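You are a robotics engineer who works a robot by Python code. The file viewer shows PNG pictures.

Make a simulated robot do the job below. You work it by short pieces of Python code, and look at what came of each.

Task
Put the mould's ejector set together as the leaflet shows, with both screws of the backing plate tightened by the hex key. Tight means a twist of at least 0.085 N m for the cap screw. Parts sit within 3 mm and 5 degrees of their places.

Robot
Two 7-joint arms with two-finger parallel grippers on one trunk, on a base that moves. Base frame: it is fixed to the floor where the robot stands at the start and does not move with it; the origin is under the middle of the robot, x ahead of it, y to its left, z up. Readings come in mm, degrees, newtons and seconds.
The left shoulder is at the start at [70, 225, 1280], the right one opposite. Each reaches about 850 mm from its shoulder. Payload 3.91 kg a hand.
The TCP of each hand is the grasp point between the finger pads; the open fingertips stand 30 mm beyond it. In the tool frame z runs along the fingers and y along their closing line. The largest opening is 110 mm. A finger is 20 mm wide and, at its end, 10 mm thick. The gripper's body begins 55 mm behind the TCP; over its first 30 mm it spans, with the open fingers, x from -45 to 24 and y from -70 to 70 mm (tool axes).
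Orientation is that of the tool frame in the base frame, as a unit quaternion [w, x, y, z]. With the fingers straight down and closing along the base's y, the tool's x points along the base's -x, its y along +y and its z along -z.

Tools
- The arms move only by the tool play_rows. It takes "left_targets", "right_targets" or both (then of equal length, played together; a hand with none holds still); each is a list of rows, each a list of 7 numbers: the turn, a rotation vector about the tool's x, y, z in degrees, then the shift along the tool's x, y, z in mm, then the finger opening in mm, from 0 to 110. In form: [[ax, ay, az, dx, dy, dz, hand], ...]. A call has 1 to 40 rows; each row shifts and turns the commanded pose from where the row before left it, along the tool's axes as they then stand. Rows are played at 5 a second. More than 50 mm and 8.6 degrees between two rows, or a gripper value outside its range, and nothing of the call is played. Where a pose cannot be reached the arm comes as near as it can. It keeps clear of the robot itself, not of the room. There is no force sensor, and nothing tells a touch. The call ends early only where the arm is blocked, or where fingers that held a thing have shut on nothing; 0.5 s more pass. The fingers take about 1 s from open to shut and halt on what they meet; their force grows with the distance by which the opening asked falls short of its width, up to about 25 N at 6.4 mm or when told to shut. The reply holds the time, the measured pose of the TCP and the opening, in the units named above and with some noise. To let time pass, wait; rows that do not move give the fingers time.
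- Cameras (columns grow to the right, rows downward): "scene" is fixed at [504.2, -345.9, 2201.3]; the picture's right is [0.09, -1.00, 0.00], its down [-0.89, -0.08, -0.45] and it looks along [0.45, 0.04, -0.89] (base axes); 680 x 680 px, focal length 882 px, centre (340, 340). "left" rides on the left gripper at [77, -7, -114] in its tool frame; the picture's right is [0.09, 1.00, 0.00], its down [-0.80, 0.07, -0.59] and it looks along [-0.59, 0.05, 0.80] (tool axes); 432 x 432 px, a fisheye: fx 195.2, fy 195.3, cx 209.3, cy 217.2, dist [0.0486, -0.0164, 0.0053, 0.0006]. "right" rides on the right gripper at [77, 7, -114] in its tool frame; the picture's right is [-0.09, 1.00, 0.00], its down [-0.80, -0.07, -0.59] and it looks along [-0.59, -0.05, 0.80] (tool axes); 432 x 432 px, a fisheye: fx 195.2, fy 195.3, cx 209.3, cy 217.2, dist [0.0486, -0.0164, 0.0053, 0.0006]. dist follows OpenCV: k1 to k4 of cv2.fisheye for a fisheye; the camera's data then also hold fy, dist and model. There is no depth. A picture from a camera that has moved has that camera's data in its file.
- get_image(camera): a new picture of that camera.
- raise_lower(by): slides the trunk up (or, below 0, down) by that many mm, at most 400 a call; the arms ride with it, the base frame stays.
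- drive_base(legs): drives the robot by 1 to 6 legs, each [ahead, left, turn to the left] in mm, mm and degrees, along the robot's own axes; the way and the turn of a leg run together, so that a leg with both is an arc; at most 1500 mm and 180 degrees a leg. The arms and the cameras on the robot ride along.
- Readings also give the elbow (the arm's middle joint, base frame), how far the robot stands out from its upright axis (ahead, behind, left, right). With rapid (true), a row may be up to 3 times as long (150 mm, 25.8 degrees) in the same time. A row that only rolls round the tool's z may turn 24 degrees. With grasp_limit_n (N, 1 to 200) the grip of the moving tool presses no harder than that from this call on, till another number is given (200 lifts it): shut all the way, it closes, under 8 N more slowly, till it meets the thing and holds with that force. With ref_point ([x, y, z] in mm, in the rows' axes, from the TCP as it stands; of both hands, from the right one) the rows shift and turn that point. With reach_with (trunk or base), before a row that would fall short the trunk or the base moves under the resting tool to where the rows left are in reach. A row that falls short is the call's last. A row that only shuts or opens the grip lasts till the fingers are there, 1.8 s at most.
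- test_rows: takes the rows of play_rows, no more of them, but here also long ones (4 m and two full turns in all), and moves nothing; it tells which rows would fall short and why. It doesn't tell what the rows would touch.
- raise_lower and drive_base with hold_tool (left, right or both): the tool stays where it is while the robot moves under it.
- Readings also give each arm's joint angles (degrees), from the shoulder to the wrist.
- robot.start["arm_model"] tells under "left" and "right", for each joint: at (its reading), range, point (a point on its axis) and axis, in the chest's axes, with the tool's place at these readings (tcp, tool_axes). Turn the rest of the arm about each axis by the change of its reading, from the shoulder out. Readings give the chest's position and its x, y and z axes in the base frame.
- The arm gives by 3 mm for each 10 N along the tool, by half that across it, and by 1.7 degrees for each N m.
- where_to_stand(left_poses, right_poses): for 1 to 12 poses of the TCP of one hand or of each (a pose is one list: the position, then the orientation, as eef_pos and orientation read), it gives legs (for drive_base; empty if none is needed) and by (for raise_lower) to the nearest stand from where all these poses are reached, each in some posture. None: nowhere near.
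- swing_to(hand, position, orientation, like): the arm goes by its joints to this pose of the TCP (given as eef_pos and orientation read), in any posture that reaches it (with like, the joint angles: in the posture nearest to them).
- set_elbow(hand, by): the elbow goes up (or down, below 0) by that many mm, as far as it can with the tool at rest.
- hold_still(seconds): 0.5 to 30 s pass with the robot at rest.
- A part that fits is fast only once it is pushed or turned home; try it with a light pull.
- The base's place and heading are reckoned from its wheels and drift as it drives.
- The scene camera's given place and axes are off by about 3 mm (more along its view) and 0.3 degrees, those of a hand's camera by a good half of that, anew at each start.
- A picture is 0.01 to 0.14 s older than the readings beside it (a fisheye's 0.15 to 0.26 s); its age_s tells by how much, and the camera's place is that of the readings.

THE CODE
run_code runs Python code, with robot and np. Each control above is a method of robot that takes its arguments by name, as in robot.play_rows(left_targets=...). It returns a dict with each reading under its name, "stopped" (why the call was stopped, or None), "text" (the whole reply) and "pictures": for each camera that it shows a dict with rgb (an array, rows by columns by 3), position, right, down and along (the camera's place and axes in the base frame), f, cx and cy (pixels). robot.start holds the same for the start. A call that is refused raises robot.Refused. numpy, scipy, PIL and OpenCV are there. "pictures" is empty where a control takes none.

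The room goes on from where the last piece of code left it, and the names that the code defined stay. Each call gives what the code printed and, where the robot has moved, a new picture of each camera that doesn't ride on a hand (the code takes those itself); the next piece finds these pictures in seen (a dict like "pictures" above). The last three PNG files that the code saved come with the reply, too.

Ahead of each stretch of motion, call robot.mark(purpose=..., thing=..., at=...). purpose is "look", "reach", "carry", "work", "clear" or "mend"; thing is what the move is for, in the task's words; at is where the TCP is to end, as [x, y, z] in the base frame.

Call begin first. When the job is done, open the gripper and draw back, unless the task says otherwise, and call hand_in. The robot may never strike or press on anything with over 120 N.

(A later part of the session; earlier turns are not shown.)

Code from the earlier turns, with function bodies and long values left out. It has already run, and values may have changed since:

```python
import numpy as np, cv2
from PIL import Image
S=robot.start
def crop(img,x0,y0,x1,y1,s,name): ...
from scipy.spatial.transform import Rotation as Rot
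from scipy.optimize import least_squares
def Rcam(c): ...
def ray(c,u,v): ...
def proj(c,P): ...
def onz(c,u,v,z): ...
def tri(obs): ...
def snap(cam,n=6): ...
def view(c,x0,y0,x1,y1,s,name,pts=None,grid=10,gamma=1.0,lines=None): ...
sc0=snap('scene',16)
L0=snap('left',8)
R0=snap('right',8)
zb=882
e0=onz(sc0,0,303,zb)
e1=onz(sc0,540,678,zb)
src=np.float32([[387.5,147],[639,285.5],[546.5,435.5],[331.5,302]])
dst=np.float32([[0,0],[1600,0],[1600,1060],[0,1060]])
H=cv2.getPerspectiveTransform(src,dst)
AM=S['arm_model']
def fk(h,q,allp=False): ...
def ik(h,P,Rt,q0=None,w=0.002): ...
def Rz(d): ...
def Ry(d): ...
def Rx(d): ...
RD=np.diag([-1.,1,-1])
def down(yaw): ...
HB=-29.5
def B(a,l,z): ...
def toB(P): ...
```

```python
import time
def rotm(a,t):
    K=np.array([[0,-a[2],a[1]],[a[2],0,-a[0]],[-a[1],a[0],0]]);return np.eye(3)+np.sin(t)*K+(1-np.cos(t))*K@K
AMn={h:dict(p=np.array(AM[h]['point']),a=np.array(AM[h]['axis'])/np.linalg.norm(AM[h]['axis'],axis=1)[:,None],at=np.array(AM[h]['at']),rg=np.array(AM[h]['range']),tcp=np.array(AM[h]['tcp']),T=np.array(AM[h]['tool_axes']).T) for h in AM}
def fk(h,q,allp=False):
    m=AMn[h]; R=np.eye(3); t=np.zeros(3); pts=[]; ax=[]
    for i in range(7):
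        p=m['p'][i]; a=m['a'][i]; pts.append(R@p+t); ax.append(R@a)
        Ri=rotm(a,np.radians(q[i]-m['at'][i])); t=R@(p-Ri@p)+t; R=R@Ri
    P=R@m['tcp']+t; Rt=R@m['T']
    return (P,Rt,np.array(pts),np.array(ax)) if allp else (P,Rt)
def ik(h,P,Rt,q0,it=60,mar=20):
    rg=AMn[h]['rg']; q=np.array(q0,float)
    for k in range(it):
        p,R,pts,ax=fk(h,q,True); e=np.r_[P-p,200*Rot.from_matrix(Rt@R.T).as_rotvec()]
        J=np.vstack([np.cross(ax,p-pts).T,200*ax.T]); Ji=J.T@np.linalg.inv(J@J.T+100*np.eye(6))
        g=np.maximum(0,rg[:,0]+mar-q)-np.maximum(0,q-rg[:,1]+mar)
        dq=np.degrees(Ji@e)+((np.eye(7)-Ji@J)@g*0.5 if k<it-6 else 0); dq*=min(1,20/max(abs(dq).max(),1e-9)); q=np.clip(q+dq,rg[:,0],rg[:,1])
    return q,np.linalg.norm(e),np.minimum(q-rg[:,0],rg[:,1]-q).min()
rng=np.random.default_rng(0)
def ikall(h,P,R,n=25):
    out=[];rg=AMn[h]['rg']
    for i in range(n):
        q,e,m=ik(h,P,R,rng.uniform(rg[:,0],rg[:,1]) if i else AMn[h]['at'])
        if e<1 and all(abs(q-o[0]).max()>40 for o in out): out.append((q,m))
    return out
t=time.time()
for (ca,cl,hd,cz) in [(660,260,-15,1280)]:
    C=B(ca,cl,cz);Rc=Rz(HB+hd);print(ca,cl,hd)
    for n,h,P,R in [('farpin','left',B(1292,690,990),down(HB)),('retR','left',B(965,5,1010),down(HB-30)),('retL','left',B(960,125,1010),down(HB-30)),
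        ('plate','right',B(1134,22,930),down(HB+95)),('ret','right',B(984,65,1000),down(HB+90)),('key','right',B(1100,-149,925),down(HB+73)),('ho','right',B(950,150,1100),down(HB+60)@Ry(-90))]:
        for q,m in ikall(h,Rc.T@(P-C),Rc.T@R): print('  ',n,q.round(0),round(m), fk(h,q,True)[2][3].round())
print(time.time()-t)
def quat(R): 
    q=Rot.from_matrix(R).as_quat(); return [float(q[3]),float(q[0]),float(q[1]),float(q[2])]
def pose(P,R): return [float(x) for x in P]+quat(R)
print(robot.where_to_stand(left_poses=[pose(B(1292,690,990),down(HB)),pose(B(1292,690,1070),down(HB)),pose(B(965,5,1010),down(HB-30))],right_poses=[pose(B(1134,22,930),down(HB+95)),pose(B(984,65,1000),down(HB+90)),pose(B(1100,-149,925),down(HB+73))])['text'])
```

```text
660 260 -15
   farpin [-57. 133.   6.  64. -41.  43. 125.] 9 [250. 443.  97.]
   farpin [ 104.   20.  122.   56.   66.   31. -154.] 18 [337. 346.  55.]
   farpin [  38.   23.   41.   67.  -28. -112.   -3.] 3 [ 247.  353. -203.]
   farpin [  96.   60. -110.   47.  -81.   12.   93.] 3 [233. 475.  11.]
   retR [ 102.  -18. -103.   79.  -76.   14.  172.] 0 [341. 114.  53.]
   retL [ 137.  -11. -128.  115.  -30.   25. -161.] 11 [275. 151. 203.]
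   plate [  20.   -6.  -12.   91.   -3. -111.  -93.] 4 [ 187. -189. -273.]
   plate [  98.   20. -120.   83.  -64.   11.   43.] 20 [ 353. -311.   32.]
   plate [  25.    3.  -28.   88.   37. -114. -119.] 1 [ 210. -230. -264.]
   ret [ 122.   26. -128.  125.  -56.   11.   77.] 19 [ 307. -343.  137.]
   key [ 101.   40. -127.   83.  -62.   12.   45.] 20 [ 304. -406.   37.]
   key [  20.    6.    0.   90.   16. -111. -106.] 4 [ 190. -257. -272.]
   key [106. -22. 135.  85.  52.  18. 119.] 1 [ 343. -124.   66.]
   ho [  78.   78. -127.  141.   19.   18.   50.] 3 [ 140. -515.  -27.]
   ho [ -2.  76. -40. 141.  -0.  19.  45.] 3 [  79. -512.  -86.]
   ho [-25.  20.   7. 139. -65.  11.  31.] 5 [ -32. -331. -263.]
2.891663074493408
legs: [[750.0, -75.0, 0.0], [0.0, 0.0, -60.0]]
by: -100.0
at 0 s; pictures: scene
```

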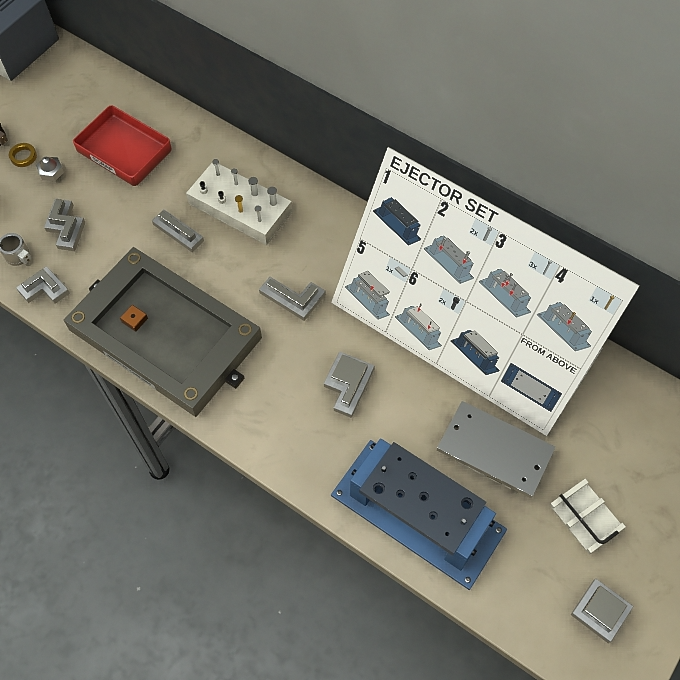

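```python
def ik5(h,P,zax,q0,it=50,mar=25):
    rg=AMn[h]['rg']; q=np.array(q0,float); q[6]=0
    for k in range(it):
        p,R,pts,ax=fk(h,q,True); z=R[:,2]; e=np.r_[P-p,200*R[:,:2].T@np.cross(z,zax)]
        J=np.vstack([np.cross(ax,p-pts).T,200*R[:,:2].T@ax.T])[:,:6]; Ji=J.T@np.linalg.inv(J@J.T+100*np.eye(5))
        g=(np.maximum(0,rg[:,0]+mar-q)-np.maximum(0,q-rg[:,1]+mar))[:6]
        dq=np.degrees(Ji@e)+((np.eye(6)-Ji@J)@g*0.6 if k<it-6 else 0); dq*=min(1,20/max(abs(dq).max(),1e-9)); q[:6]=np.clip(q[:6]+dq,rg[:6,0],rg[:6,1])
    return q,np.linalg.norm(e),np.minimum(q-rg[:,0],rg[:,1]-q).min()
FA=[-30,125,20,90,-60,30,0];FB=[110,30,-120,80,-60,15,0];FC=[104,20,122,56,66,31,0]
dn=np.array([0,0,-1.])
t=time.time()
for nm,F in [('A',FA),('B',FB),('C',FC)]:
  for dz in (-200,-300,-400):
    print(nm,dz,'cols y=',list(range(700,-301,-100)))
    for x in range(650,199,-50):
        row=[]
        for y in range(700,-301,-100):
            q,e,m=ik5('left',np.array([x,y,dz]),dn,F,it=25); row.append('%3d'%m if e<1.5 else '  .')
        print('  ',x,' '.join(row))
print(time.time()-t)
```

```text
A -200 cols y= [700, 600, 500, 400, 300, 200, 100, 0, -100, -200, -300]
   650   .   .   .   .   .   .   .   .   .   .   .
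   600   .   .   .   .   .   .   .   .   .   .   .
   550   .   3   6   6   1   .   .   .   .   .   .
   500   1  12  15  14   8   .   .   .   .   .   .
   450  13  19  19  18  14   4   .   .   .   .   .
   400  22  22  21  20  18  10   .   .   .   .   .
   350  24  22  21  19  11   9   .   .   .   .   .
   300  24  21  19  10   1   .   .   .   .   .   .
   250  24  18  16   3   .   .   .   .   .   .   .
   200  21  14  10   .   .   .   .   .   .   .   .
A -300 cols y= [700, 600, 500, 400, 300, 200, 100, 0, -100, -200, -300]
   650   .   .   .   .   .   .   .   .   .   .   .
   600   .   .   .   .   .   .   .   .   .   .   .
   550   .   .   2   4   0   .   .   .   .   .   .
   500   .   5  11  11   7   .   .   .   .   .   .
   450   0  16  22  20  13   2   .   .   .   .   .
   400  12  24  24  26  19   6   .   .   .   .   .
   350  24  24  24  23  15  10   .   .   .   .   .
   300  24  27  28  14   5   3   .   .   .   .   .
   250  27  28  22   7   .   .   .   .   .   .   .
   200  31  22  17   0   .   .   .   .   .   .   .
A -400 cols y= [700, 600, 500, 400, 300, 200, 100, 0, -100, -200, -300]
   650   .   .   .   .   .   .   .   .   .   .   .
   600   .   .   .   .   .   .   .   .   .   .   .
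   550   .   .   .   .   .   .   .   .   .   .   .
   500   .   .   .   .   .   .   .   .   .   .   .
   450   .   .   3   3   .   .   .   .   .   .   .
   400   .   6  13  10   2   .   .   .   .   .   .
   350   0  21  25  18   6   .   .   .   .   .   .
   300  13  38  37  25  10   .   .   .   .   .   .
   250  37  38  30  17   8   .   .   .   .   .   .
   200  42  34  25  11   3   .   .   .   .   .   .
B -200 cols y= [700, 600, 500, 400, 300, 200, 100, 0, -100, -200, -300]
   650   .   .   .   .   7   9   4   .   .   .   .
   600   .   .   .   6  10  14  16  12   .   .   .
   550   .   .   2   6  11  15  18  20   1   .   .
   500   .   .   0   4  10  16  20  22   8   .   .
   450   .   .   .   0   7  15  21  24  12   .   .
   400   .   .   .   .   4  15  22  24  15   .   .
   350   .   .   .   .   .   9  14  24  17   .   .
   300   .   .   .   .   .   .   5  17  16   .   .
   250   .   9  12   .   .   .   .  10  15   .   .
   200  10  15  11   .   .   .   .   4  12   .   .
B -300 cols y= [700, 600, 500, 400, 300, 200, 100, 0, -100, -200, -300]
   650   .   .   .   .  13  15  11   .   .   .   .
   600   .   .   8  14  16  18  19  12   .   .   .
   550   .   .  12  14  17  19  21  21   0   .   .
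   500   .  10  11  13  16  19  22  23   8   .   .
   450   .   8   8  10  14  19  22  24  12   .   .
   400   7   4   3   6  11  18  23  24  14   .   .
   350   4   0   .   1   8  14  18  24  14   .   .
   300   0   1   2   .   3   4   9  21  13   .   .
   250   2   9  11   5   .   .   1  14  10   .   .
   200  10  17  18   1   .   .   .   9   6   .   .
B -400 cols y= [700, 600, 500, 400, 300, 200, 100, 0, -100, -200, -300]
   650   .   .   .   .   8  12   .   .   .   .   .
   600   .   .   .  21  22  22  22   6   .   .   .
   550   .   .  22  23  23  24  24  19   .   .   .
   500   .  22  23  23  23  24  24  24   5   .   .
   450   .  23  22  22  23  23  24  24  10   .   .
   400  23  22  21  21  22  23  24  24  12   .   .
   350  23  21  20  20  21  22  23  24  13   .   .
   300  23  19  19  20  17  15  20  24  12   .   .
   250  21  19  20  19  10   8  13  24   9   .   .
   200  20  20  21  13   3   2   8  20   5   .   .
C -200 cols y= [700, 600, 500, 400, 300, 200, 100, 0, -100, -200, -300]
   650   .   .   .   .   8   9   2   .   .   .   .
   600   .   .   7  15  10   0   .   .   .   .   .
   550   .   3  19  17   3   .   .   .   .   .   .
   500   .  20  23  12   .   .   .   .   .   .   .
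   450  11  24  24  10   .   .   .   .   .   .   .
   400  24  24  22  10   .   .   .   .   .   .   .
   350  24  24  20   9   .   .   .   .   .   .   .
   300  24  24  20   9   .   .   .   .   .   .   .
   250  24  24  18   1   .   .   .   .   .   .   .
   200  24  24  13   .   .   .   .   .   .   .   .
C -300 cols y= [700, 600, 500, 400, 300, 200, 100, 0, -100, -200, -300]
   650   .   .   .   0  15   9   6   .   .   .   .
   600   .   .   9  19   9   .   .   .   .   .   .
   550   .   .  20  16   2   .   .   .   .   .   .
   500   .  20  23  12   0   .   .   .   .   .   .
   450   3  24  24  11   .   .   .   .   .   .   .
   400  21  24  24  11   0   .   .   .   .   .   .
   350  24  24  23  12   0   .   .   .   .   .   .
   300  24  24  24  13   .   .   .   .   .   .   .
   250  24  24  22   6   .   .   .   .   .   .   .
   200  24  24  17   0   .   .   .   .   .   .   .
C -400 cols y= [700, 600, 500, 400, 300, 200, 100, 0, -100, -200, -300]
   650   .   .   .   .   6  13   0   .   .   .   .
   600   .   .   .  20  11   0   .   .   .   .   .
   550   .   .  21  18   4   .   .   .   .   .   .
   500   .  18  23  14   0   .   .   .   .   .   .
   450   .  22  24  12   .   .   .   .   .   .   .
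   400   8  24  24  11   0   .   .   .   .   .   .
   350  20  24  24  12   0   .   .   .   .   .   .
   300  23  24  24  13   .   .   .   .   .   .   .
   250  24  26  24  16   .   .   .   .   .   .   .
   200  25  27  24  13   .   .   .   .   .   .   .
5.286652088165283
at 0 s; pictures: none, as the robot has not moved
```

```python
def tool(yaw,pitch=0): return Rz(HB+yaw)@Ry(-pitch)@RD   # bench yaw; pitch lifts the fingers toward 'ahead'
print(toB(tool(90,45).T))
print('wall',toB(onz(R0,152,213,0)),toB(onz(R0,67,182,0)),toB(onz(R0,230,241,0)))
for (ca,cl,hd,cz) in [(650,245,-30,1380),(665,235,-25,1380)]:
    C=B(ca,cl,cz);Rc=Rz(HB+hd);print(ca,cl,hd)
    for h,seq in [('left',[('pre',B(1200,600,1110),tool(-90)),('farpinHi',B(1292,690,1070),tool(-90)),('farpin',B(1292,690,985),tool(-90)),('screw',B(1252,690,965),tool(-90)),('mid',B(1130,350,1080),tool(-135)),('retRhi',B(1004,10,1070),tool(-180)),('retR',B(965,5,1000),tool(-180)),('retL',B(960,125,1000),tool(-180)),('retLhi',B(960,125,1070),tool(-180)),('plate',B(1134,22,930),tool(-85)),('ho',B(1000,100,1150),tool(-90))]),
       ('right',[('obs',B(975,-125,945),tool(90,45)),('key',B(1100,-149,925),tool(73)),('keyup',B(1080,-100,1000),tool(65,30)),('keyup2',B(1040,0,1050),tool(60,60)),('ho',B(1000,75,1090),tool(60,90))])]:
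        q=FB
        for n,P,R in seq:
            q,e,m=ik(h,Rc.T@(P-C),Rc.T@R,q);print('  ',h,n,(Rc.T@(P-C)).round(),q.round(0),round(e,1),round(m),'elbow',toB(C+Rc@fk(h,q,True)[2][3]).round())
```

```text
[[ 0.   -0.71 -0.71]
 [-1.   -0.    0.  ]
 [-0.    0.71 -0.71]]
wall [1416.7  -292.06    0.  ] [ 1421.87 -1096.08     0.  ] [1426.57  437.88    0.  ]
650 245 -30
   left pre [ 299.  582. -270.] [ 32. 110. -50.  99. -71.  14.  28.] 0.0 13 elbow [ 935.  673. 1460.]
   left farpinHi [ 333.  706. -310.] [ 67.  84. -74.  48. -84.   2.  -6.] 0.0 0 elbow [1013.  638. 1365.]
   left farpin [ 333.  706. -395.] [ 68.  78. -95.  45. -67.  15.  -0.] 0.0 17 elbow [1029.  621. 1348.]
   left screw [ 299.  686. -415.] [ 61.  87. -95.  60. -60.  14.   7.] 0.0 24 elbow [ 998.  649. 1361.]
   left mid [ 363.  331. -300.] [ 118.   75. -129.  122.  -76.   -0.   30.] 0.0 8 elbow [1038.  612. 1412.]
   left retRhi [ 424.  -27. -310.] [ 105.    4. -116.   95.  -64.   13.   30.] 0.0 20 elbow [1075.  264. 1451.]
   left retR [ 393.  -50. -380.] [  97.   -2. -120.   92.  -59.    6.   34.] 0.0 21 elbow [1065.  233. 1407.]
   left retL [ 328.   51. -380.] [ 100.   15. -124.  117.  -58.   -5.   37.] 0.0 23 elbow [1105.  317. 1419.]
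   left retLhi [ 328.   51. -310.] [ 108.   19. -118.  123.  -63.    3.   41.] 0.0 21 elbow [1101.  338. 1463.]
   left plate [ 531.   49. -450.] [  82.    6. -118.   61.  -61.    6.   93.] 0.0 23 elbow [1083.  270. 1329.]
   left ho [ 376.   49. -230.] [ 121.   20. -116.  118.  -64.   19.  126.] 0.0 20 elbow [1081.  357. 1522.]
   right obs [ 466. -158. -435.] [  77.   35. -117.   65.  -50.   49.    7.] 0.0 30 elbow [ 734. -242. 1316.]
   right key [ 587. -116. -455.] [  80.    6. -120.   45.  -60.   14.   32.] 0.0 24 elbow [ 842. -144. 1319.]
   right keyup [ 545.  -84. -380.] [  80.   32. -102.   73.  -52.   20.   39.] 0.0 32 elbow [ 750. -235. 1329.]
   right keyup2 [ 460.  -17. -330.] [ 63.  48. -89.  98. -30.  23.  47.] 0.0 46 elbow [ 656. -261. 1283.]
   right ho [ 388.   28. -290.] [ 43.  50. -84. 105.  -5.  36.  45.] 0.0 39 elbow [ 611. -243. 1231.]
665 235 -25
   left pre [ 331.  557. -270.] [ 60.  99. -65.  96. -84.   4.  24.] 2.7 0 elbow [ 930.  691. 1401.]
   left farpinHi [ 376.  677. -310.] [  95.   79. -109.   52.  -80.    9.   -2.] 0.0 4 elbow [1013.  643. 1381.]
   left farpin [ 376.  677. -395.] [  82.   74. -114.   48.  -64.   19.    4.] 0.0 20 elbow [1031.  625. 1358.]
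   left screw [ 340.  660. -415.] [  80.   82. -113.   61.  -60.   14.    8.] 0.0 24 elbow [ 998.  653. 1362.]
   left mid [ 373.  301. -300.] [ 118.   68. -131.  123.  -73.    1.   31.] 0.0 11 elbow [1042.  609. 1429.]
   left retRhi [ 402.  -61. -310.] [ 106.   -2. -115.   94.  -63.   14.   30.] 0.0 21 elbow [1073.  264. 1453.]
   left retR [ 369.  -82. -380.] [  92.   -6. -115.   90.  -65.    3.   30.] 0.0 17 elbow [1070.  243. 1384.]
   left retL [ 314.   25. -380.] [  94.   13. -118.  115.  -63.   -7.   35.] 0.0 21 elbow [1110.  331. 1393.]
   left retLhi [ 314.   25. -310.] [ 107.   14. -115.  122.  -64.    3.   40.] 0.0 20 elbow [1102.  340. 1458.]
   left plate [ 515.    5. -450.] [  81.    0. -117.   59.  -62.    5.   92.] 0.0 22 elbow [1081.  272. 1324.]
   left ho [ 361.   19. -230.] [ 120.   15. -113.  118.  -64.   19.  126.] 0.0 20 elbow [1080.  358. 1522.]
   right obs [ 433. -195. -435.] [  77.   46. -117.   77.  -46.   44.   10.] 0.0 30 elbow [ 737. -272. 1324.]
   right key [ 557. -164. -455.] [  82.   19. -118.   61.  -59.    7.   38.] 0.0 25 elbow [ 854. -192. 1331.]
   right keyup [ 518. -128. -380.] [  80.   43. -104.   85.  -49.   17.   44.] 0.0 35 elbow [ 758. -265. 1337.]
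   right keyup2 [ 439.  -55. -330.] [ 64.  58. -94. 106. -23.  21.  50.] 0.0 38 elbow [ 672. -284. 1303.]
   right ho [ 371.   -3. -290.] [ 46.  58. -93. 111.   6.  33.  47.] 0.0 33 elbow [ 642. -271. 1257.]
at 0 s; pictures: none, as the robot has not moved
```

```python
ca,cl,hd,cz=660,245,-28,1415
C=B(ca,cl,cz);Rc=Rz(HB+hd)
PL=B(1190,590,1120);RL=tool(-90);PR=B(975,-135,1085);RR=tool(90,45)
robot.mark(purpose='reach',thing='first return pin in the rack',at=[float(x) for x in PL])
r=robot.raise_lower(by=135);print(r['text'])
C0=np.array(r['chest position'])
qL=ik('left',Rc.T@(PL-C),Rc.T@RL,[95,75,-110,90,-70,10,20]);qR=ik('right',Rc.T@(PR-C),Rc.T@RR,[77,40,-117,70,-50,45,10]);print(qL,qR)
for h,P,R,q in [('left',PL,RL,qL),('right',PR,RR,qR)]:
    try:
        r=robot.swing_to(hand=h,position=[float(x) for x in C0+Rc.T@(P-C)],orientation=quat(Rc.T@R),like=[float(x) for x in q[0]]);print(r['text'])
    except robot.Refused as e: print('refused',h,e)
```

```text
clock: 2.2
left_eef_pos: [438.4, 336.5, 1342.9]
left_orientation: [-0.001, 0.0, 1.0, 0.0]
left_grip_width: 109.8
left_joint angles: [-15.9, 137.0, 24.5, 106.6, -75.9, 42.8, 129.3]
left_elbow: [149.8, 423.7, 1624.6]
right_eef_pos: [308.9, -408.5, 1306.8]
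right_orientation: [-0.001, 0.0, 1.0, 0.0]
right_grip_width: 110.2
right_joint angles: [24.4, 124.2, -10.3, 127.1, -83.6, 35.0, 118.5]
right_elbow: [17.7, -476.5, 1572.8]
trunk travel left (down, up): [-910.0, 30.0]
robot x, y, heading: [0.0, -2.7, 0.2]
stands out: [491.0, 265.0, 503.0, 555.0]
chest position: [3.4, -1.0, 1415.0]
chest axes: [[1.0, 0.0, -0.0027], [0.0, 1.0, 0.0004], [0.0027, -0.0004, 1.0]]
(array([ 43.14, 104.8 , -59.67, 102.01, -72.73,   7.31,  29.39]), np.float64(1.1693738930364425e-10), np.float64(11.266321753941838)) (array([  90.1 ,   48.09, -114.37,   82.39,  -58.66,   47.84,   10.39]), np.float64(1.952167643502867e-13), np.float64(25.342862362981393))
clock: 6.0
left_eef_pos: [310.2, 553.6, 1119.5]
left_orientation: [-0.001, 0.515, 0.857, 0.0]
left_grip_width: 109.8
left_joint angles: [41.5, 105.7, -58.5, 102.8, -72.0, 7.9, 29.9]
left_elbow: [34.2, 517.3, 1468.4]
right_eef_pos: [308.7, -407.5, 1308.4]
right_orientation: [0.0, 0.0, 1.0, -0.001]
right_grip_width: 110.2
right_joint angles: [24.2, 124.2, -10.1, 126.9, -83.6, 35.0, 118.5]
right_elbow: [20.7, -474.9, 1574.5]
trunk travel left (down, up): [-910.0, 30.0]
robot x, y, heading: [0.0, -2.7, 0.2]
stands out: [376.0, 265.0, 645.0, 554.0]
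chest position: [3.1, 0.8, 1414.6]
chest axes: [[1.0, 0.0, -0.0019], [0.0, 1.0, -0.0006], [0.0019, 0.0006, 1.0]]
clock: 10.0
left_eef_pos: [310.4, 554.0, 1119.2]
left_orientation: [-0.001, 0.515, 0.857, -0.001]
left_grip_width: 109.8
left_joint angles: [41.6, 106.0, -58.7, 103.1, -71.8, 8.0, 29.9]
left_elbow: [34.4, 518.4, 1473.2]
right_eef_pos: [459.9, -187.7, 1084.3]
right_orientation: [-0.199, 0.791, -0.477, -0.328]
right_grip_width: 110.2
right_joint angles: [88.8, 49.5, -111.6, 83.3, -60.6, 46.4, 9.5]
right_elbow: [280.7, -442.4, 1403.7]
trunk travel left (down, up): [-910.0, 30.0]
robot x, y, heading: [0.0, -2.7, 0.2]
stands out: [582.0, 265.0, 645.0, 515.0]
chest position: [3.9, 1.4, 1415.3]
chest axes: [[1.0, 0.0, -0.0033], [0.0, 1.0, -0.001], [0.0033, 0.001, 1.0]]
at 10 s; pictures: scene
```

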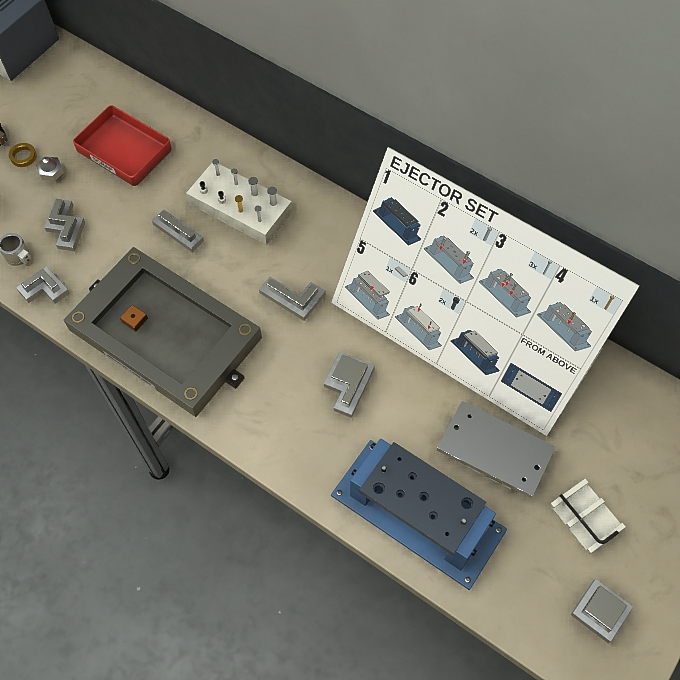

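```python
def q2R(q): return Rot.from_quat([q[1],q[2],q[3],q[0]]).as_matrix()
def row(P0,R0,P1,R1,g):
    return [float(x) for x in np.r_[Rot.from_matrix(R0.T@R1).as_rotvec(degrees=True),R0.T@(P1-P0),g]]
def longrows(P,R,wps,g=110):
    out=[]
    for P1,R1 in wps: out.append(row(P,R,P1,R1,g));P,R=P1,R1
    return out
w=[(B(1292,690,1040),tool(-90)),(B(1292,690,980),tool(-90)),(B(1292,690,1075),tool(-90)),(B(1004,10,1075),tool(-179)),(B(965,5,1000),tool(-179)),(B(960,125,1000),tool(-179)),(B(1252,690,1040),tool(-90)),(B(1252,690,960),tool(-90)),(B(1252,690,1060),tool(-90)),(B(1134,22,1000),tool(-85)),(B(1134,22,925),tool(-85))]
print(robot.test_rows(left_targets=longrows(PL,RL,w))['text'])
w=[(B(975,-135,945),tool(90,45)),(B(1100,-149,925),tool(73)),(B(1000,75,1090),tool(60,90))]
print(robot.test_rows(right_targets=longrows(PR,RR,w))['text'])
print(C)
```

```text
every row is in reach
every row is in reach
[ 695.08 -111.76 1415.  ]
at 10 s; pictures: scene
```

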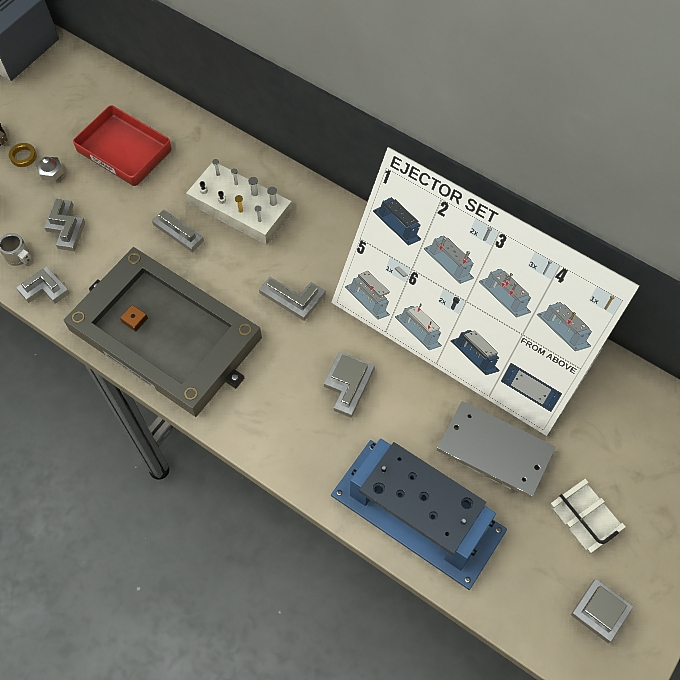

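```python
r=robot.drive_base(legs=[[330,130,-57.7]]);print(r['stopped'],r['robot x, y, heading'])
x,y,hh=r['robot x, y, heading']
d=Rz(hh).T@np.array([C[0]-x,C[1]-y,0]);print(d)
if r['stopped'] is None and abs(hh-(HB+hd))<3:
    r=robot.drive_base(legs=[[float(d[0]),float(d[1]),0]]);print(r['text'])
L1=snap('left');R1=snap('right')
view(L1,0,0,432,432,2.5,'left.png',grid=20);view(R1,0,0,432,432,2.5,'right.png',grid=20)
```

```text
None [343.9, -48.1, -58.1]
[239.62 264.5    0.  ]
clock: 15.7
left_eef_pos: [1323.5, -81.5, 1119.6]
left_orientation: [-0.001, 0.866, 0.5, 0.0]
left_grip_width: 109.8
left_joint angles: [41.6, 106.1, -58.7, 103.1, -71.8, 8.0, 30.0]
left_elbow: [1147.0, 135.5, 1472.3]
right_eef_pos: [772.9, -599.9, 1084.5]
right_orientation: [0.333, -0.46, 0.801, 0.19]
right_grip_width: 110.2
right_joint angles: [88.8, 49.5, -111.6, 83.3, -60.6, 46.5, 9.4]
right_elbow: [460.5, -582.5, 1403.7]
trunk travel left (down, up): [-910.0, 30.0]
robot x, y, heading: [691.4, -109.7, -57.9]
stands out: [583.0, 265.0, 646.0, 514.0]
chest position: [692.8, -113.2, 1413.9]
chest axes: [[0.5288, -0.8487, -0.0039], [0.8487, 0.5288, -0.0017], [0.0035, -0.0025, 1.0]]
at 16 s; pictures: scene, left.png, right.png
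```

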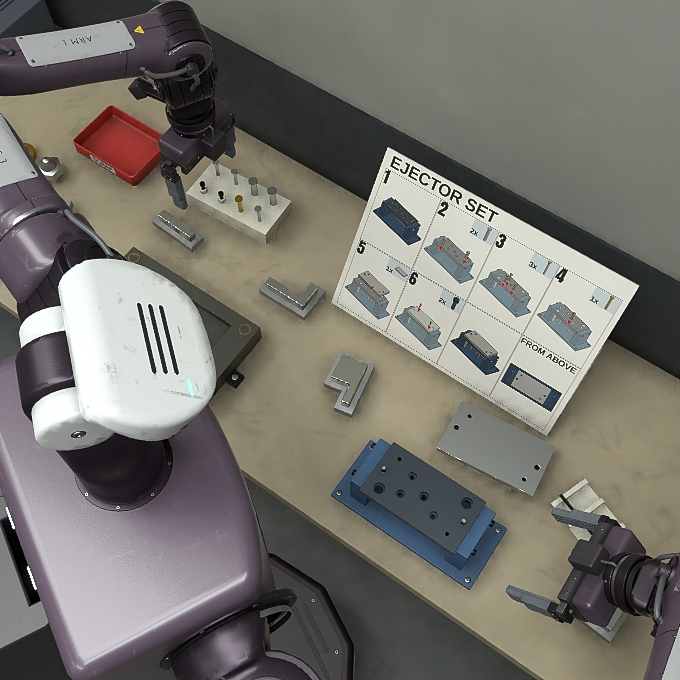

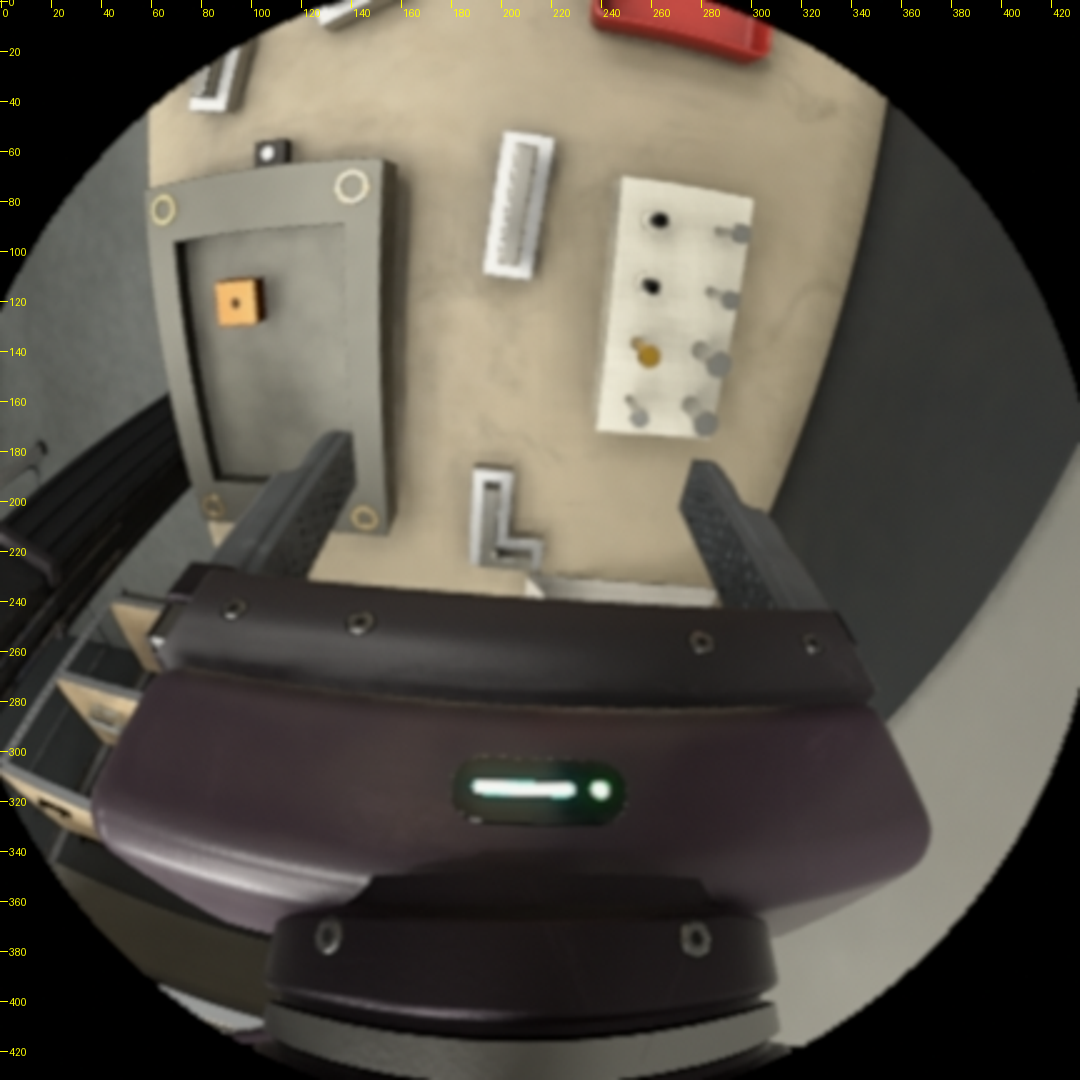

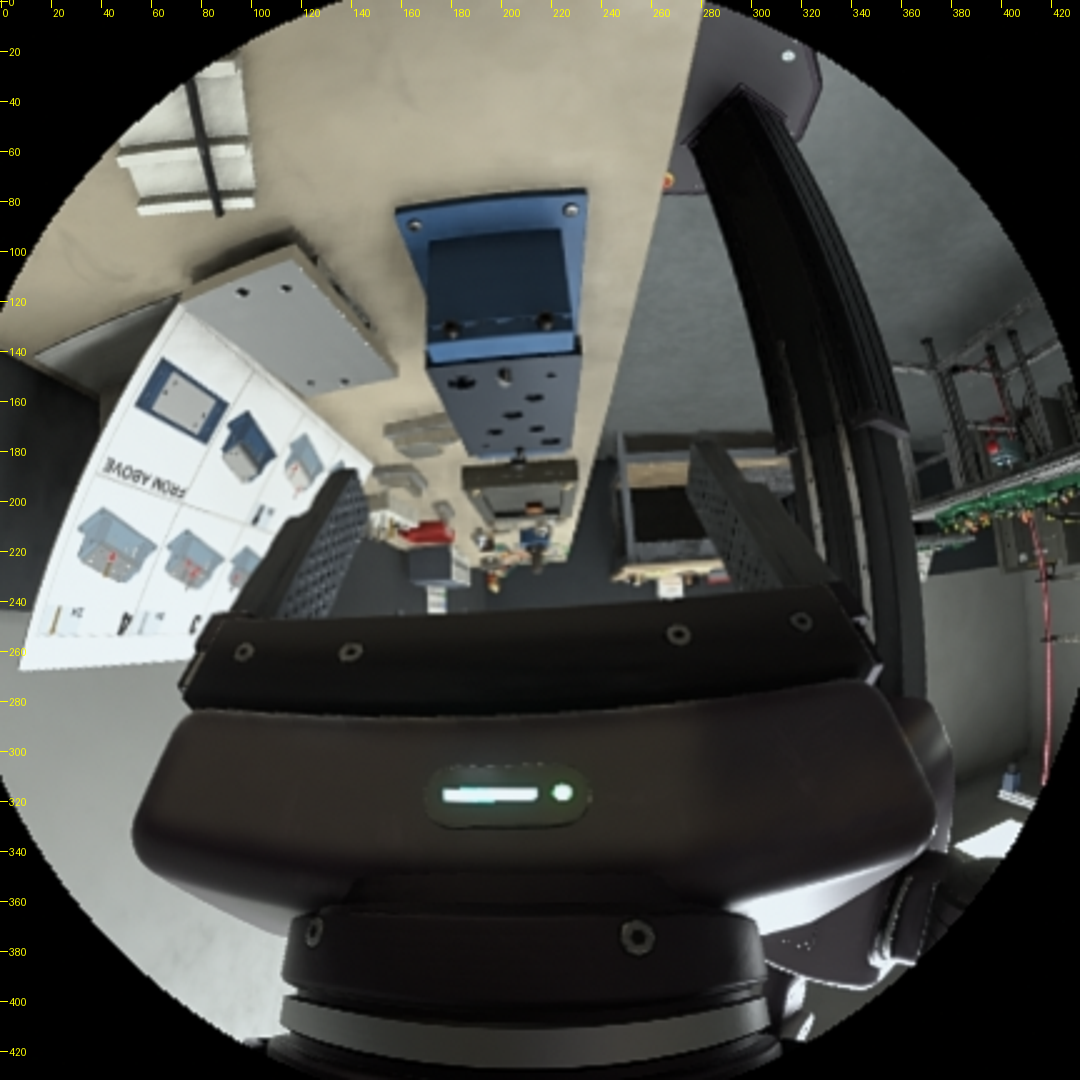

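```python
sc1=snap('scene',8)
view(L1,225,60,315,185,9,'a.png');view(R1,150,65,245,195,9,'b.png',gamma=0.7);view(R1,30,15,170,165,7,'c.png')
for c in (L1,R1): print(toB(c['position']),toB(c['along']))
```

```text
[1184.11  658.79 1235.6 ] [ 0.04 -0.59 -0.8 ]
[ 957.8  -277.65 1110.1 ] [ 0.07  0.99 -0.15]
at 16 s; pictures: a.png, b.png, c.png
```

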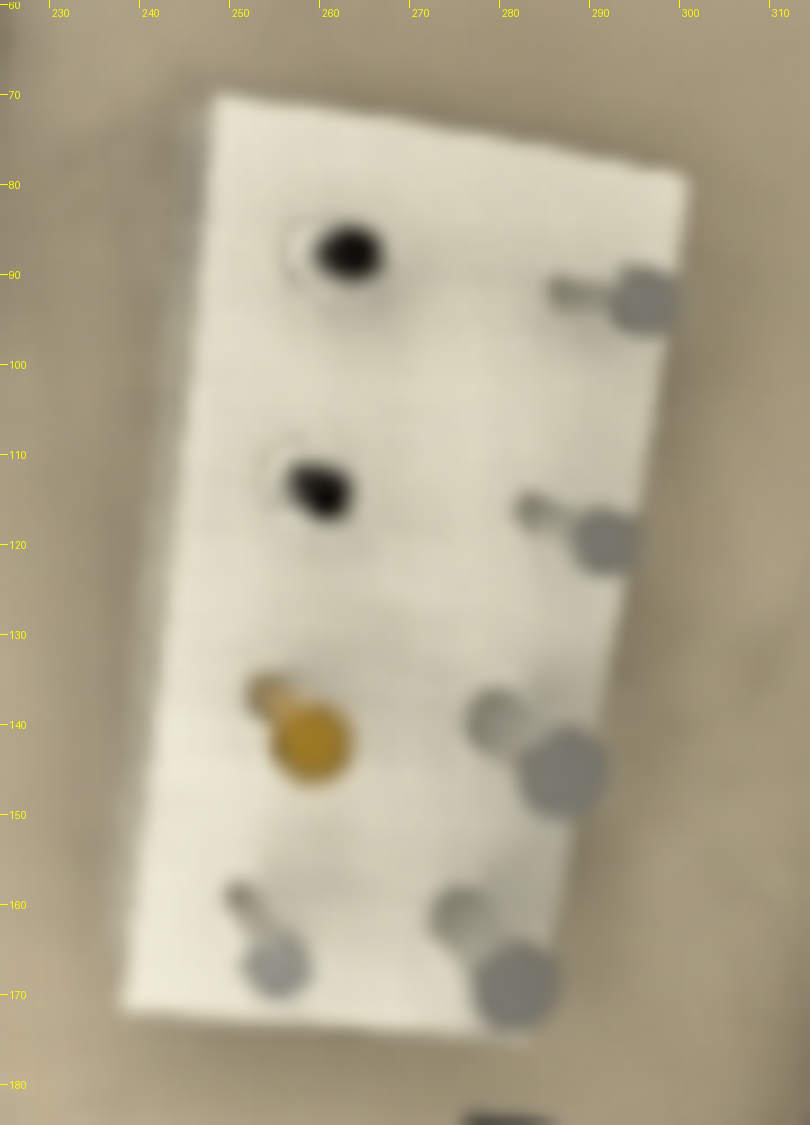

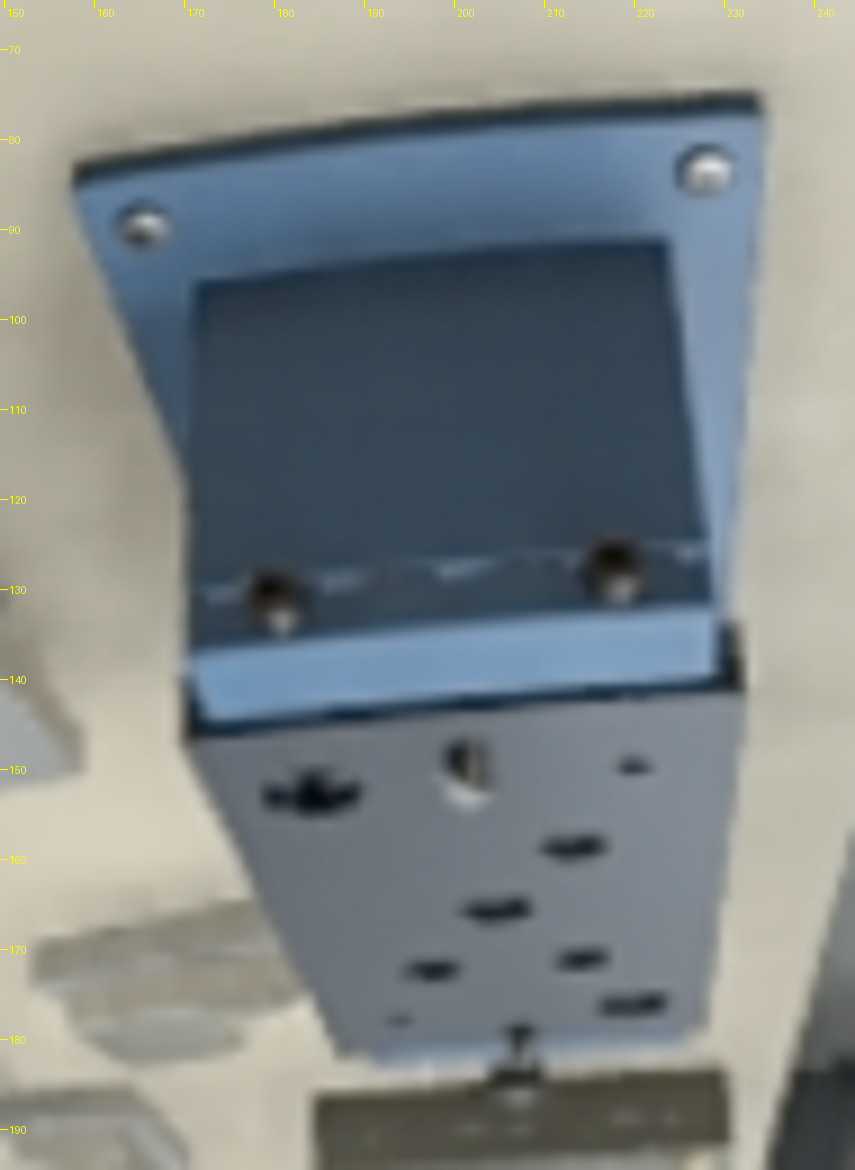

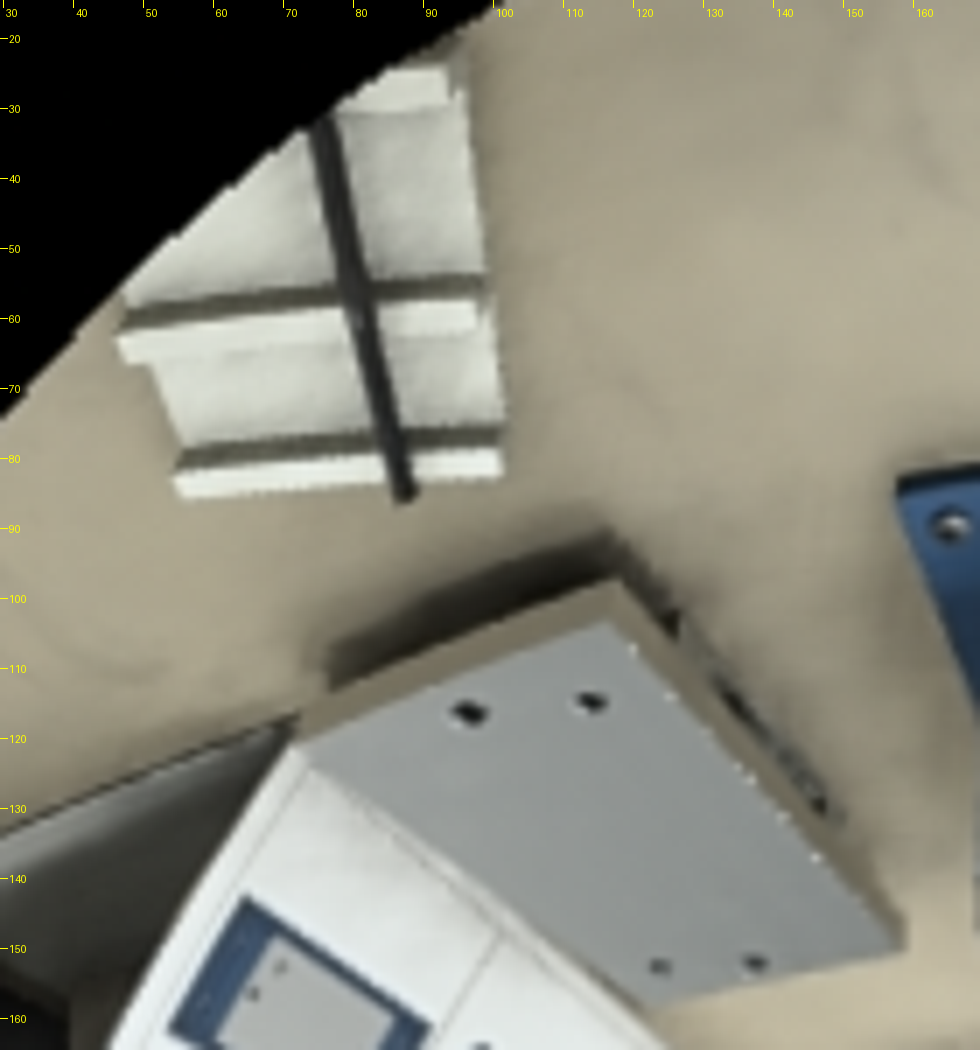

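```python
def camB(c):
    c=dict(c)
    for k in ['position','right','down','along']: c[k]=toB(c[k])
    U,_,V=np.linalg.svd(Rcam(c));M=U@V;c['right'],c['down'],c['along']=M
    return c
def snapB(cam,n=8): return camB(snap(cam,n))
def tl(yaw,pitch=0): return Rz(yaw)@Ry(-pitch)@RD
def adj(c,x):
    c=dict(c);c['position']=c['position']+x[:3];M=Rot.from_rotvec(x[3:6],degrees=True).as_matrix()
    for k in ['right','down','along']: c[k]=M@c[k]
    return c
CAM={'s':camB(sc0),'L1':camB(L1),'R1':camB(R1)}
def Z(x0,y0,s): return lambda X,Y:(x0+X/s-.5,y0+Y/s-.5)
OBS={}
def add(cn,z,**k):
    for n,p in k.items(): OBS.setdefault(n,{})[cn]=z(*p)
add('s',Z(175,145,9),e1=(366,150),e2=(534,234),r1=(703,319),r2=(874,408),s1=(246,346),s2=(412,434),br=(574,480),e3=(746,569),rFL=(99,432),rFR=(813,807))
add('L1',Z(225,60,9),e1=(644,301),e2=(606,542),r1=(564,773),r2=(517,986),s1=(356,254),s2=(326,494),br=(313,744),e3=(277,965),rFL=(215,92),rFR=(120,1010))
add('s',Z(320,390,6),hS1=(476,414),hS2=(762,863),hR1=(354,589),hR2=(882,679),hE1=(555,516),hE2=(483,621),hE3=(680,752),hB=(624,637),cFR=(803,979),cBR=(997,674),cBL=(441,311),cFL=(236,598),d2=(863,785),bFR=(886,1139),bBR=(1071,840))
add('R1',Z(150,65,9),hS1=(399,1020),hS2=(633,766),hR1=(633,1005),hR2=(313,795),hE1=(432,970),hE2=(582,959),hE3=(573,847),hB=(496,910),cFR=(746,690),cBR=(186,742),cBL=(338,1054),cFL=(706,1031),d2=(467,797),bFR=(706,172),bBR=(143,226))
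add('s',Z(430,390,6),pS1=(237,157),pD1=(159,223),pD2=(643,463),pS2=(565,535),pFR=(614,636),pFL=(41,343),kt=(784,628),k1=(725,681),k2=(933,532),k3=(1030,648),k4=(821,800))
add('R1',Z(30,15,7),pS1=(660,967),pD1=(755,963),pD2=(469,712),pS2=(591,701),pFR=(607,621),pFL=(906,951),kt=(406,499),k1=(503,476),k2=(183,498),k3=(126,365),k4=(478,329))
def bundle(prior):
    names=[n for n in OBS if len(OBS[n])>1];cs=list(prior)
    x0=np.r_[np.zeros(6*len(cs)),np.concatenate([tri([(CAM[c],*p) for c,p in OBS[n].items()])[0] for n in names])]
    def f(x):
        cc=dict(CAM);out=[]
        for i,c in enumerate(cs): cc[c]=adj(CAM[c],x[6*i:6*i+6]);out.append(x[6*i:6*i+6]/np.array(prior[c]))
        X=x[6*len(cs):].reshape(-1,3)
        for c in cc:
            idx=[j for j,n in enumerate(names) if c in OBS[n]]
            if idx: out.append((proj(cc[c],X[idx])-np.array([OBS[names[j]][c] for j in idx])).ravel()/0.3)
        return np.concatenate(out)
    s=least_squares(f,x0,loss='soft_l1');x=s.x
    print('rms',np.sqrt(np.mean(s.fun**2)))
    for i,c in enumerate(cs): print(c,x[6*i:6*i+6])
    return dict(zip(names,x[6*len(cs):].reshape(-1,3))),{c:adj(CAM[c],x[6*i:6*i+6]) for i,c in enumerate(cs)}
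PT,CA=bundle({'s':[12,12,5,.3,.3,.8],'L1':[1.5]*3+[.2]*3,'R1':[1.5]*3+[.2]*3})
for n in PT: print(n,PT[n])
```

```text
rms 0.27922074677262027
s [ -6.29 -13.12   6.16   0.03   0.15  -1.06]
L1 [ 0.29 -0.48 -0.17 -0.09 -0.04  0.09]
R1 [-0.2   0.65 -0.18  0.03 -0.05  0.06]
e1 [1303.77  674.68  951.95]
e2 [1305.57  634.6   952.01]
r1 [1307.31  594.59  952.29]
r2 [1308.89  554.61  951.71]
s1 [1259.93  672.89  938.25]
s2 [1261.17  632.73  938.34]
br [1262.82  592.71  951.81]
e3 [1264.25  552.79  951.72]
rFL [1238.4   697.83  915.24]
rFR [1244.99  526.44  915.86]
hS1 [1009.84  105.5   967.78]
hS2 [952.93  -9.91 968.41]
hR1 [955.54 106.25 968.6 ]
hR2 [1007.14  -11.04  968.77]
hE1 [998.27  75.59 968.14]
hE2 [966.05  76.1  968.4 ]
hE3 [964.87  19.97 968.49]
hB [981.57  45.78 968.53]
cFR [934.72 -31.89 967.95]
cBR [1023.58  -33.31  968.3 ]
cBL [1028.06  127.09  967.07]
cFL [937.96 128.79 968.31]
d2 [979.95 -20.58 977.05]
bFR [933.34 -66.63 888.77]
bBR [1023.96  -67.94  887.44]
pS1 [1150.62   59.15  910.39]
pD1 [1122.82   66.84  910.49]
pD2 [1135.23  -69.35  910.25]
pS2 [1107.24  -61.98  910.4 ]
pFR [1090.92  -84.96  910.69]
pFL [1077.5    75.43  909.58]
kt [1122.64 -120.14  894.72]
k1 [1103.62 -114.35  890.82]
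k2 [1168.55 -140.43  890.55]
k3 [1154.34 -174.95  891.41]
k4 [1090.   -148.91  890.21]
at 16 s; pictures: none, as the robot has not moved
```

```python
from scipy.spatial.transform import Slerp
def meas(r,h): return toB(r[h+'_eef_pos']),Rz(-HB)@q2R(r[h+'_orientation'])
CMD={h:[*meas(r,h),110.] for h in ('left','right')}
LAST=r;LOG=[]
def mark(purpose,thing,P): robot.mark(purpose=purpose,thing=thing,at=[float(x) for x in B(*P)])
def plan(h,wps,v=40,w=8,blend=25,n=None,g=None,gspan=(0,.7),ease=True):
    P0,R0,g0=CMD[h];Ps=[P0]+[np.array(p,float) for p,_ in wps];Rs=[R0]
    for _,R in wps: Rs.append(Rs[-1] if R is None else R)
    DP=[];DR=[]
    def at(i,t): return Ps[i]+(Ps[i+1]-Ps[i])*t,Rs[i]@Rot.from_rotvec(Rot.from_matrix(Rs[i].T@Rs[i+1]).as_rotvec()*t).as_matrix()
    Ls=[max(np.linalg.norm(Ps[i+1]-Ps[i]),1e-6) for i in range(len(wps))];bl=[0]+[min(blend,Ls[i]/2,Ls[i+1]/2) for i in range(len(wps)-1)]+[0]
    for i in range(len(wps)):
        for t in np.linspace(bl[i]/Ls[i],1-bl[i+1]/Ls[i],30): p,R=at(i,t);DP.append(p);DR.append(R)
        if i<len(wps)-1:
            pa,Ra=DP[-1],DR[-1];pb,Rb=at(i+1,bl[i+1]/Ls[i+1])
            for t in np.linspace(0,1,12)[1:-1]:
                DP.append((1-t)**2*pa+2*t*(1-t)*Ps[i+1]+t*t*pb);DR.append(Ra@Rot.from_rotvec(Rot.from_matrix(Ra.T@Rb).as_rotvec()*t).as_matrix())
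    DP=np.array(DP);RR=Rot.from_matrix(np.array(DR))
    ds=np.maximum(np.linalg.norm(np.diff(DP,axis=0),axis=1)/v,np.degrees((RR[:-1].inv()*RR[1:]).magnitude())/w)+1e-7
    s=np.r_[0,np.cumsum(ds)]
    def prof(n): return np.minimum(1,np.minimum((np.arange(n)+1)/3,(n-np.arange(n))/4)) if ease else np.ones(n)
    m=1
    while prof(m).sum()<s[-1]-1e-4: m+=1
    m=max(m,n or 0);u=np.cumsum(prof(m));u=np.clip(u/u[-1]*s[-1],0,s[-1])
    PP=np.stack([np.interp(u,s,DP[:,k]) for k in range(3)],1);RM=Slerp(s,RR)(u).as_matrix()
    g=g0 if g is None else g
    G=[g if (i+1)/m>gspan[0] else g0 for i in range(m)]
    return [(PP[i],RM[i],G[i]) for i in range(m)]
def torows(h,pl):
    P,R,_=CMD[h];out=[]
    for p,Rn,g in pl: out.append(row(P,R,p,Rn,g));P,R=p,Rn
    return out
def status(r,hs):
    for h in hs:
        P,R=meas(r,h);print(h,'at',P,'err',P-CMD[h][0],'rot',Rot.from_matrix(R@CMD[h][1].T).as_rotvec(degrees=True),'grip',r[h+'_grip_width'],'q',np.round(r[h+'_joint angles']))
    print('  t',r['clock'],'stopped',r['stopped'],'chest z',r['chest position'][2])
def play(test=False,quiet=False,**k):
    global LAST
    pls={h:list(k.pop(h)) for h in ('left','right') if h in k};n=max(len(p) for p in pls.values())
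    for p in pls.values(): p+= [p[-1]]*(n-len(p))
    if test: return robot.test_rows(**{h+'_targets':torows(h,p[:40]) for h,p in pls.items()})['text']
    for i in range(0,n,40):
        r=robot.play_rows(**{h+'_targets':torows(h,p[i:i+40]) for h,p in pls.items()},**k);LAST=r
        for h,p in pls.items(): CMD[h]=list(p[i:i+40][-1])
        LOG.append(({a:b for a,b in r.items() if a!='pictures'},{h:list(CMD[h]) for h in CMD}))
        if r['stopped']:
            print(r['text']);status(r,pls);raise RuntimeError('stopped')
    if not quiet: status(r,pls)
    return r
Robs=tl(-90,-55);Pobs=np.array([965,-165,1080.])-Robs@np.array([77,7,-114.]);print(Pobs)
Cc=toB(r['chest position']);Rch=Rz(-HB)@np.array(r['chest axes']).T
def ikB(h,P,R,q0): return ik(h,Rch.T@(P-Cc),Rch.T@R,q0)
print(ik5('right',Rch.T@(Pobs-Cc),Rch.T@Robs[:,2],r['right_joint angles']))
print(ikB('right',Pobs,Robs@Rz(180),r['right_joint angles']))
for h,c in (('left',CAM['L1']),('right',CAM['R1'])): P,R=meas(r,h);print(R.T@(c['position']-P))
```

```text
[ 958.   -115.78  951.54]
(array([  69.99,   35.81, -115.67,   60.19,  -48.31,   57.99,    0.  ]), np.float64(2.9097497334662193e-13), np.float64(31.33313785536224))
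(array([  70.42,   35.87, -116.62,   60.6 ,  -46.96,   58.29,    2.41]), np.float64(2.3678657420206014e-13), np.float64(30.382196358306615))
[  78.05   -8.82 -115.91]
[  78.07    8.33 -114.57]
at 16 s; pictures: none, as the robot has not moved
```

```python
Robs=tl(-90,-55)@Rz(20);Pobs=np.array([968,-165,1080.])-Robs@np.array([77,7,-114.]);print(Pobs,Robs)
pl=plan('left',[(PT['r2']+[0,0,62],tl(-90))],g=34,n=16)
pr=plan('right',[(Pobs,Robs)],w=8.4);print(len(pl),len(pr),Rot.from_matrix(CMD['right'][1].T@Robs).as_rotvec(degrees=True))
lo=min((p+R@np.array(c))[2] for p,R,_ in pr for c in [(0,70,30),(0,-70,30),(100,0,-100),(-45,85,-60),(-45,-85,-60),(24,85,-60),(24,-85,-60)]);print('lowest',lo,'max l',max((p+R@np.array(c))[1] for p,R,_ in pr for c in [(10,70,30),(10,-70,30)]))
t=play(test=True,left=pl,right=pr);print(t)
if 'every row' in t and lo>905:
    mark('reach','first return pin in the rack',PT['r2']+[0,0,22])
    r=play(left=pl,right=pr)
    CAM['L2']=snapB('left');CAM['R2']=snapB('right')
    for h,c in (('left',CAM['L2']),('right',CAM['R2'])): P,R=meas(r,h);print(R.T@(c['position']-P))
    view(CAM['L2'],100,0,320,240,4.5,'a.png');view(CAM['R2'],100,0,320,220,4.5,'b.png')
```

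```text
[ 935.09 -111.75  957.3 ] [[ 0.34  0.94 -0.  ]
 [ 0.54 -0.2   0.82]
 [ 0.77 -0.28 -0.57]]
16 22 [  13.69   -3.42 -159.89]
lowest 919.8601269289455 max l -54.59539523331408
every row is in reach
left at [1308.    555.16 1014.1 ] err [-0.89  0.55  0.39] rot [ 0.12  0.2  -0.09] grip 33.7 q [ 46.  72. -55.  61. -77.  -7.  12.]
right at [ 933.58 -110.97  957.8 ] err [-1.51  0.77  0.5 ] rot [ 0.24 -0.19  0.24] grip 110.2 q [  79.   40. -132.   73.  -26.   58. -142.]
  t 20.7 stopped None chest z 1413.9
[  76.92   -7.72 -116.22]
[  76.29    6.73 -115.21]
at 21 s; pictures: scene, a.png, b.png
```

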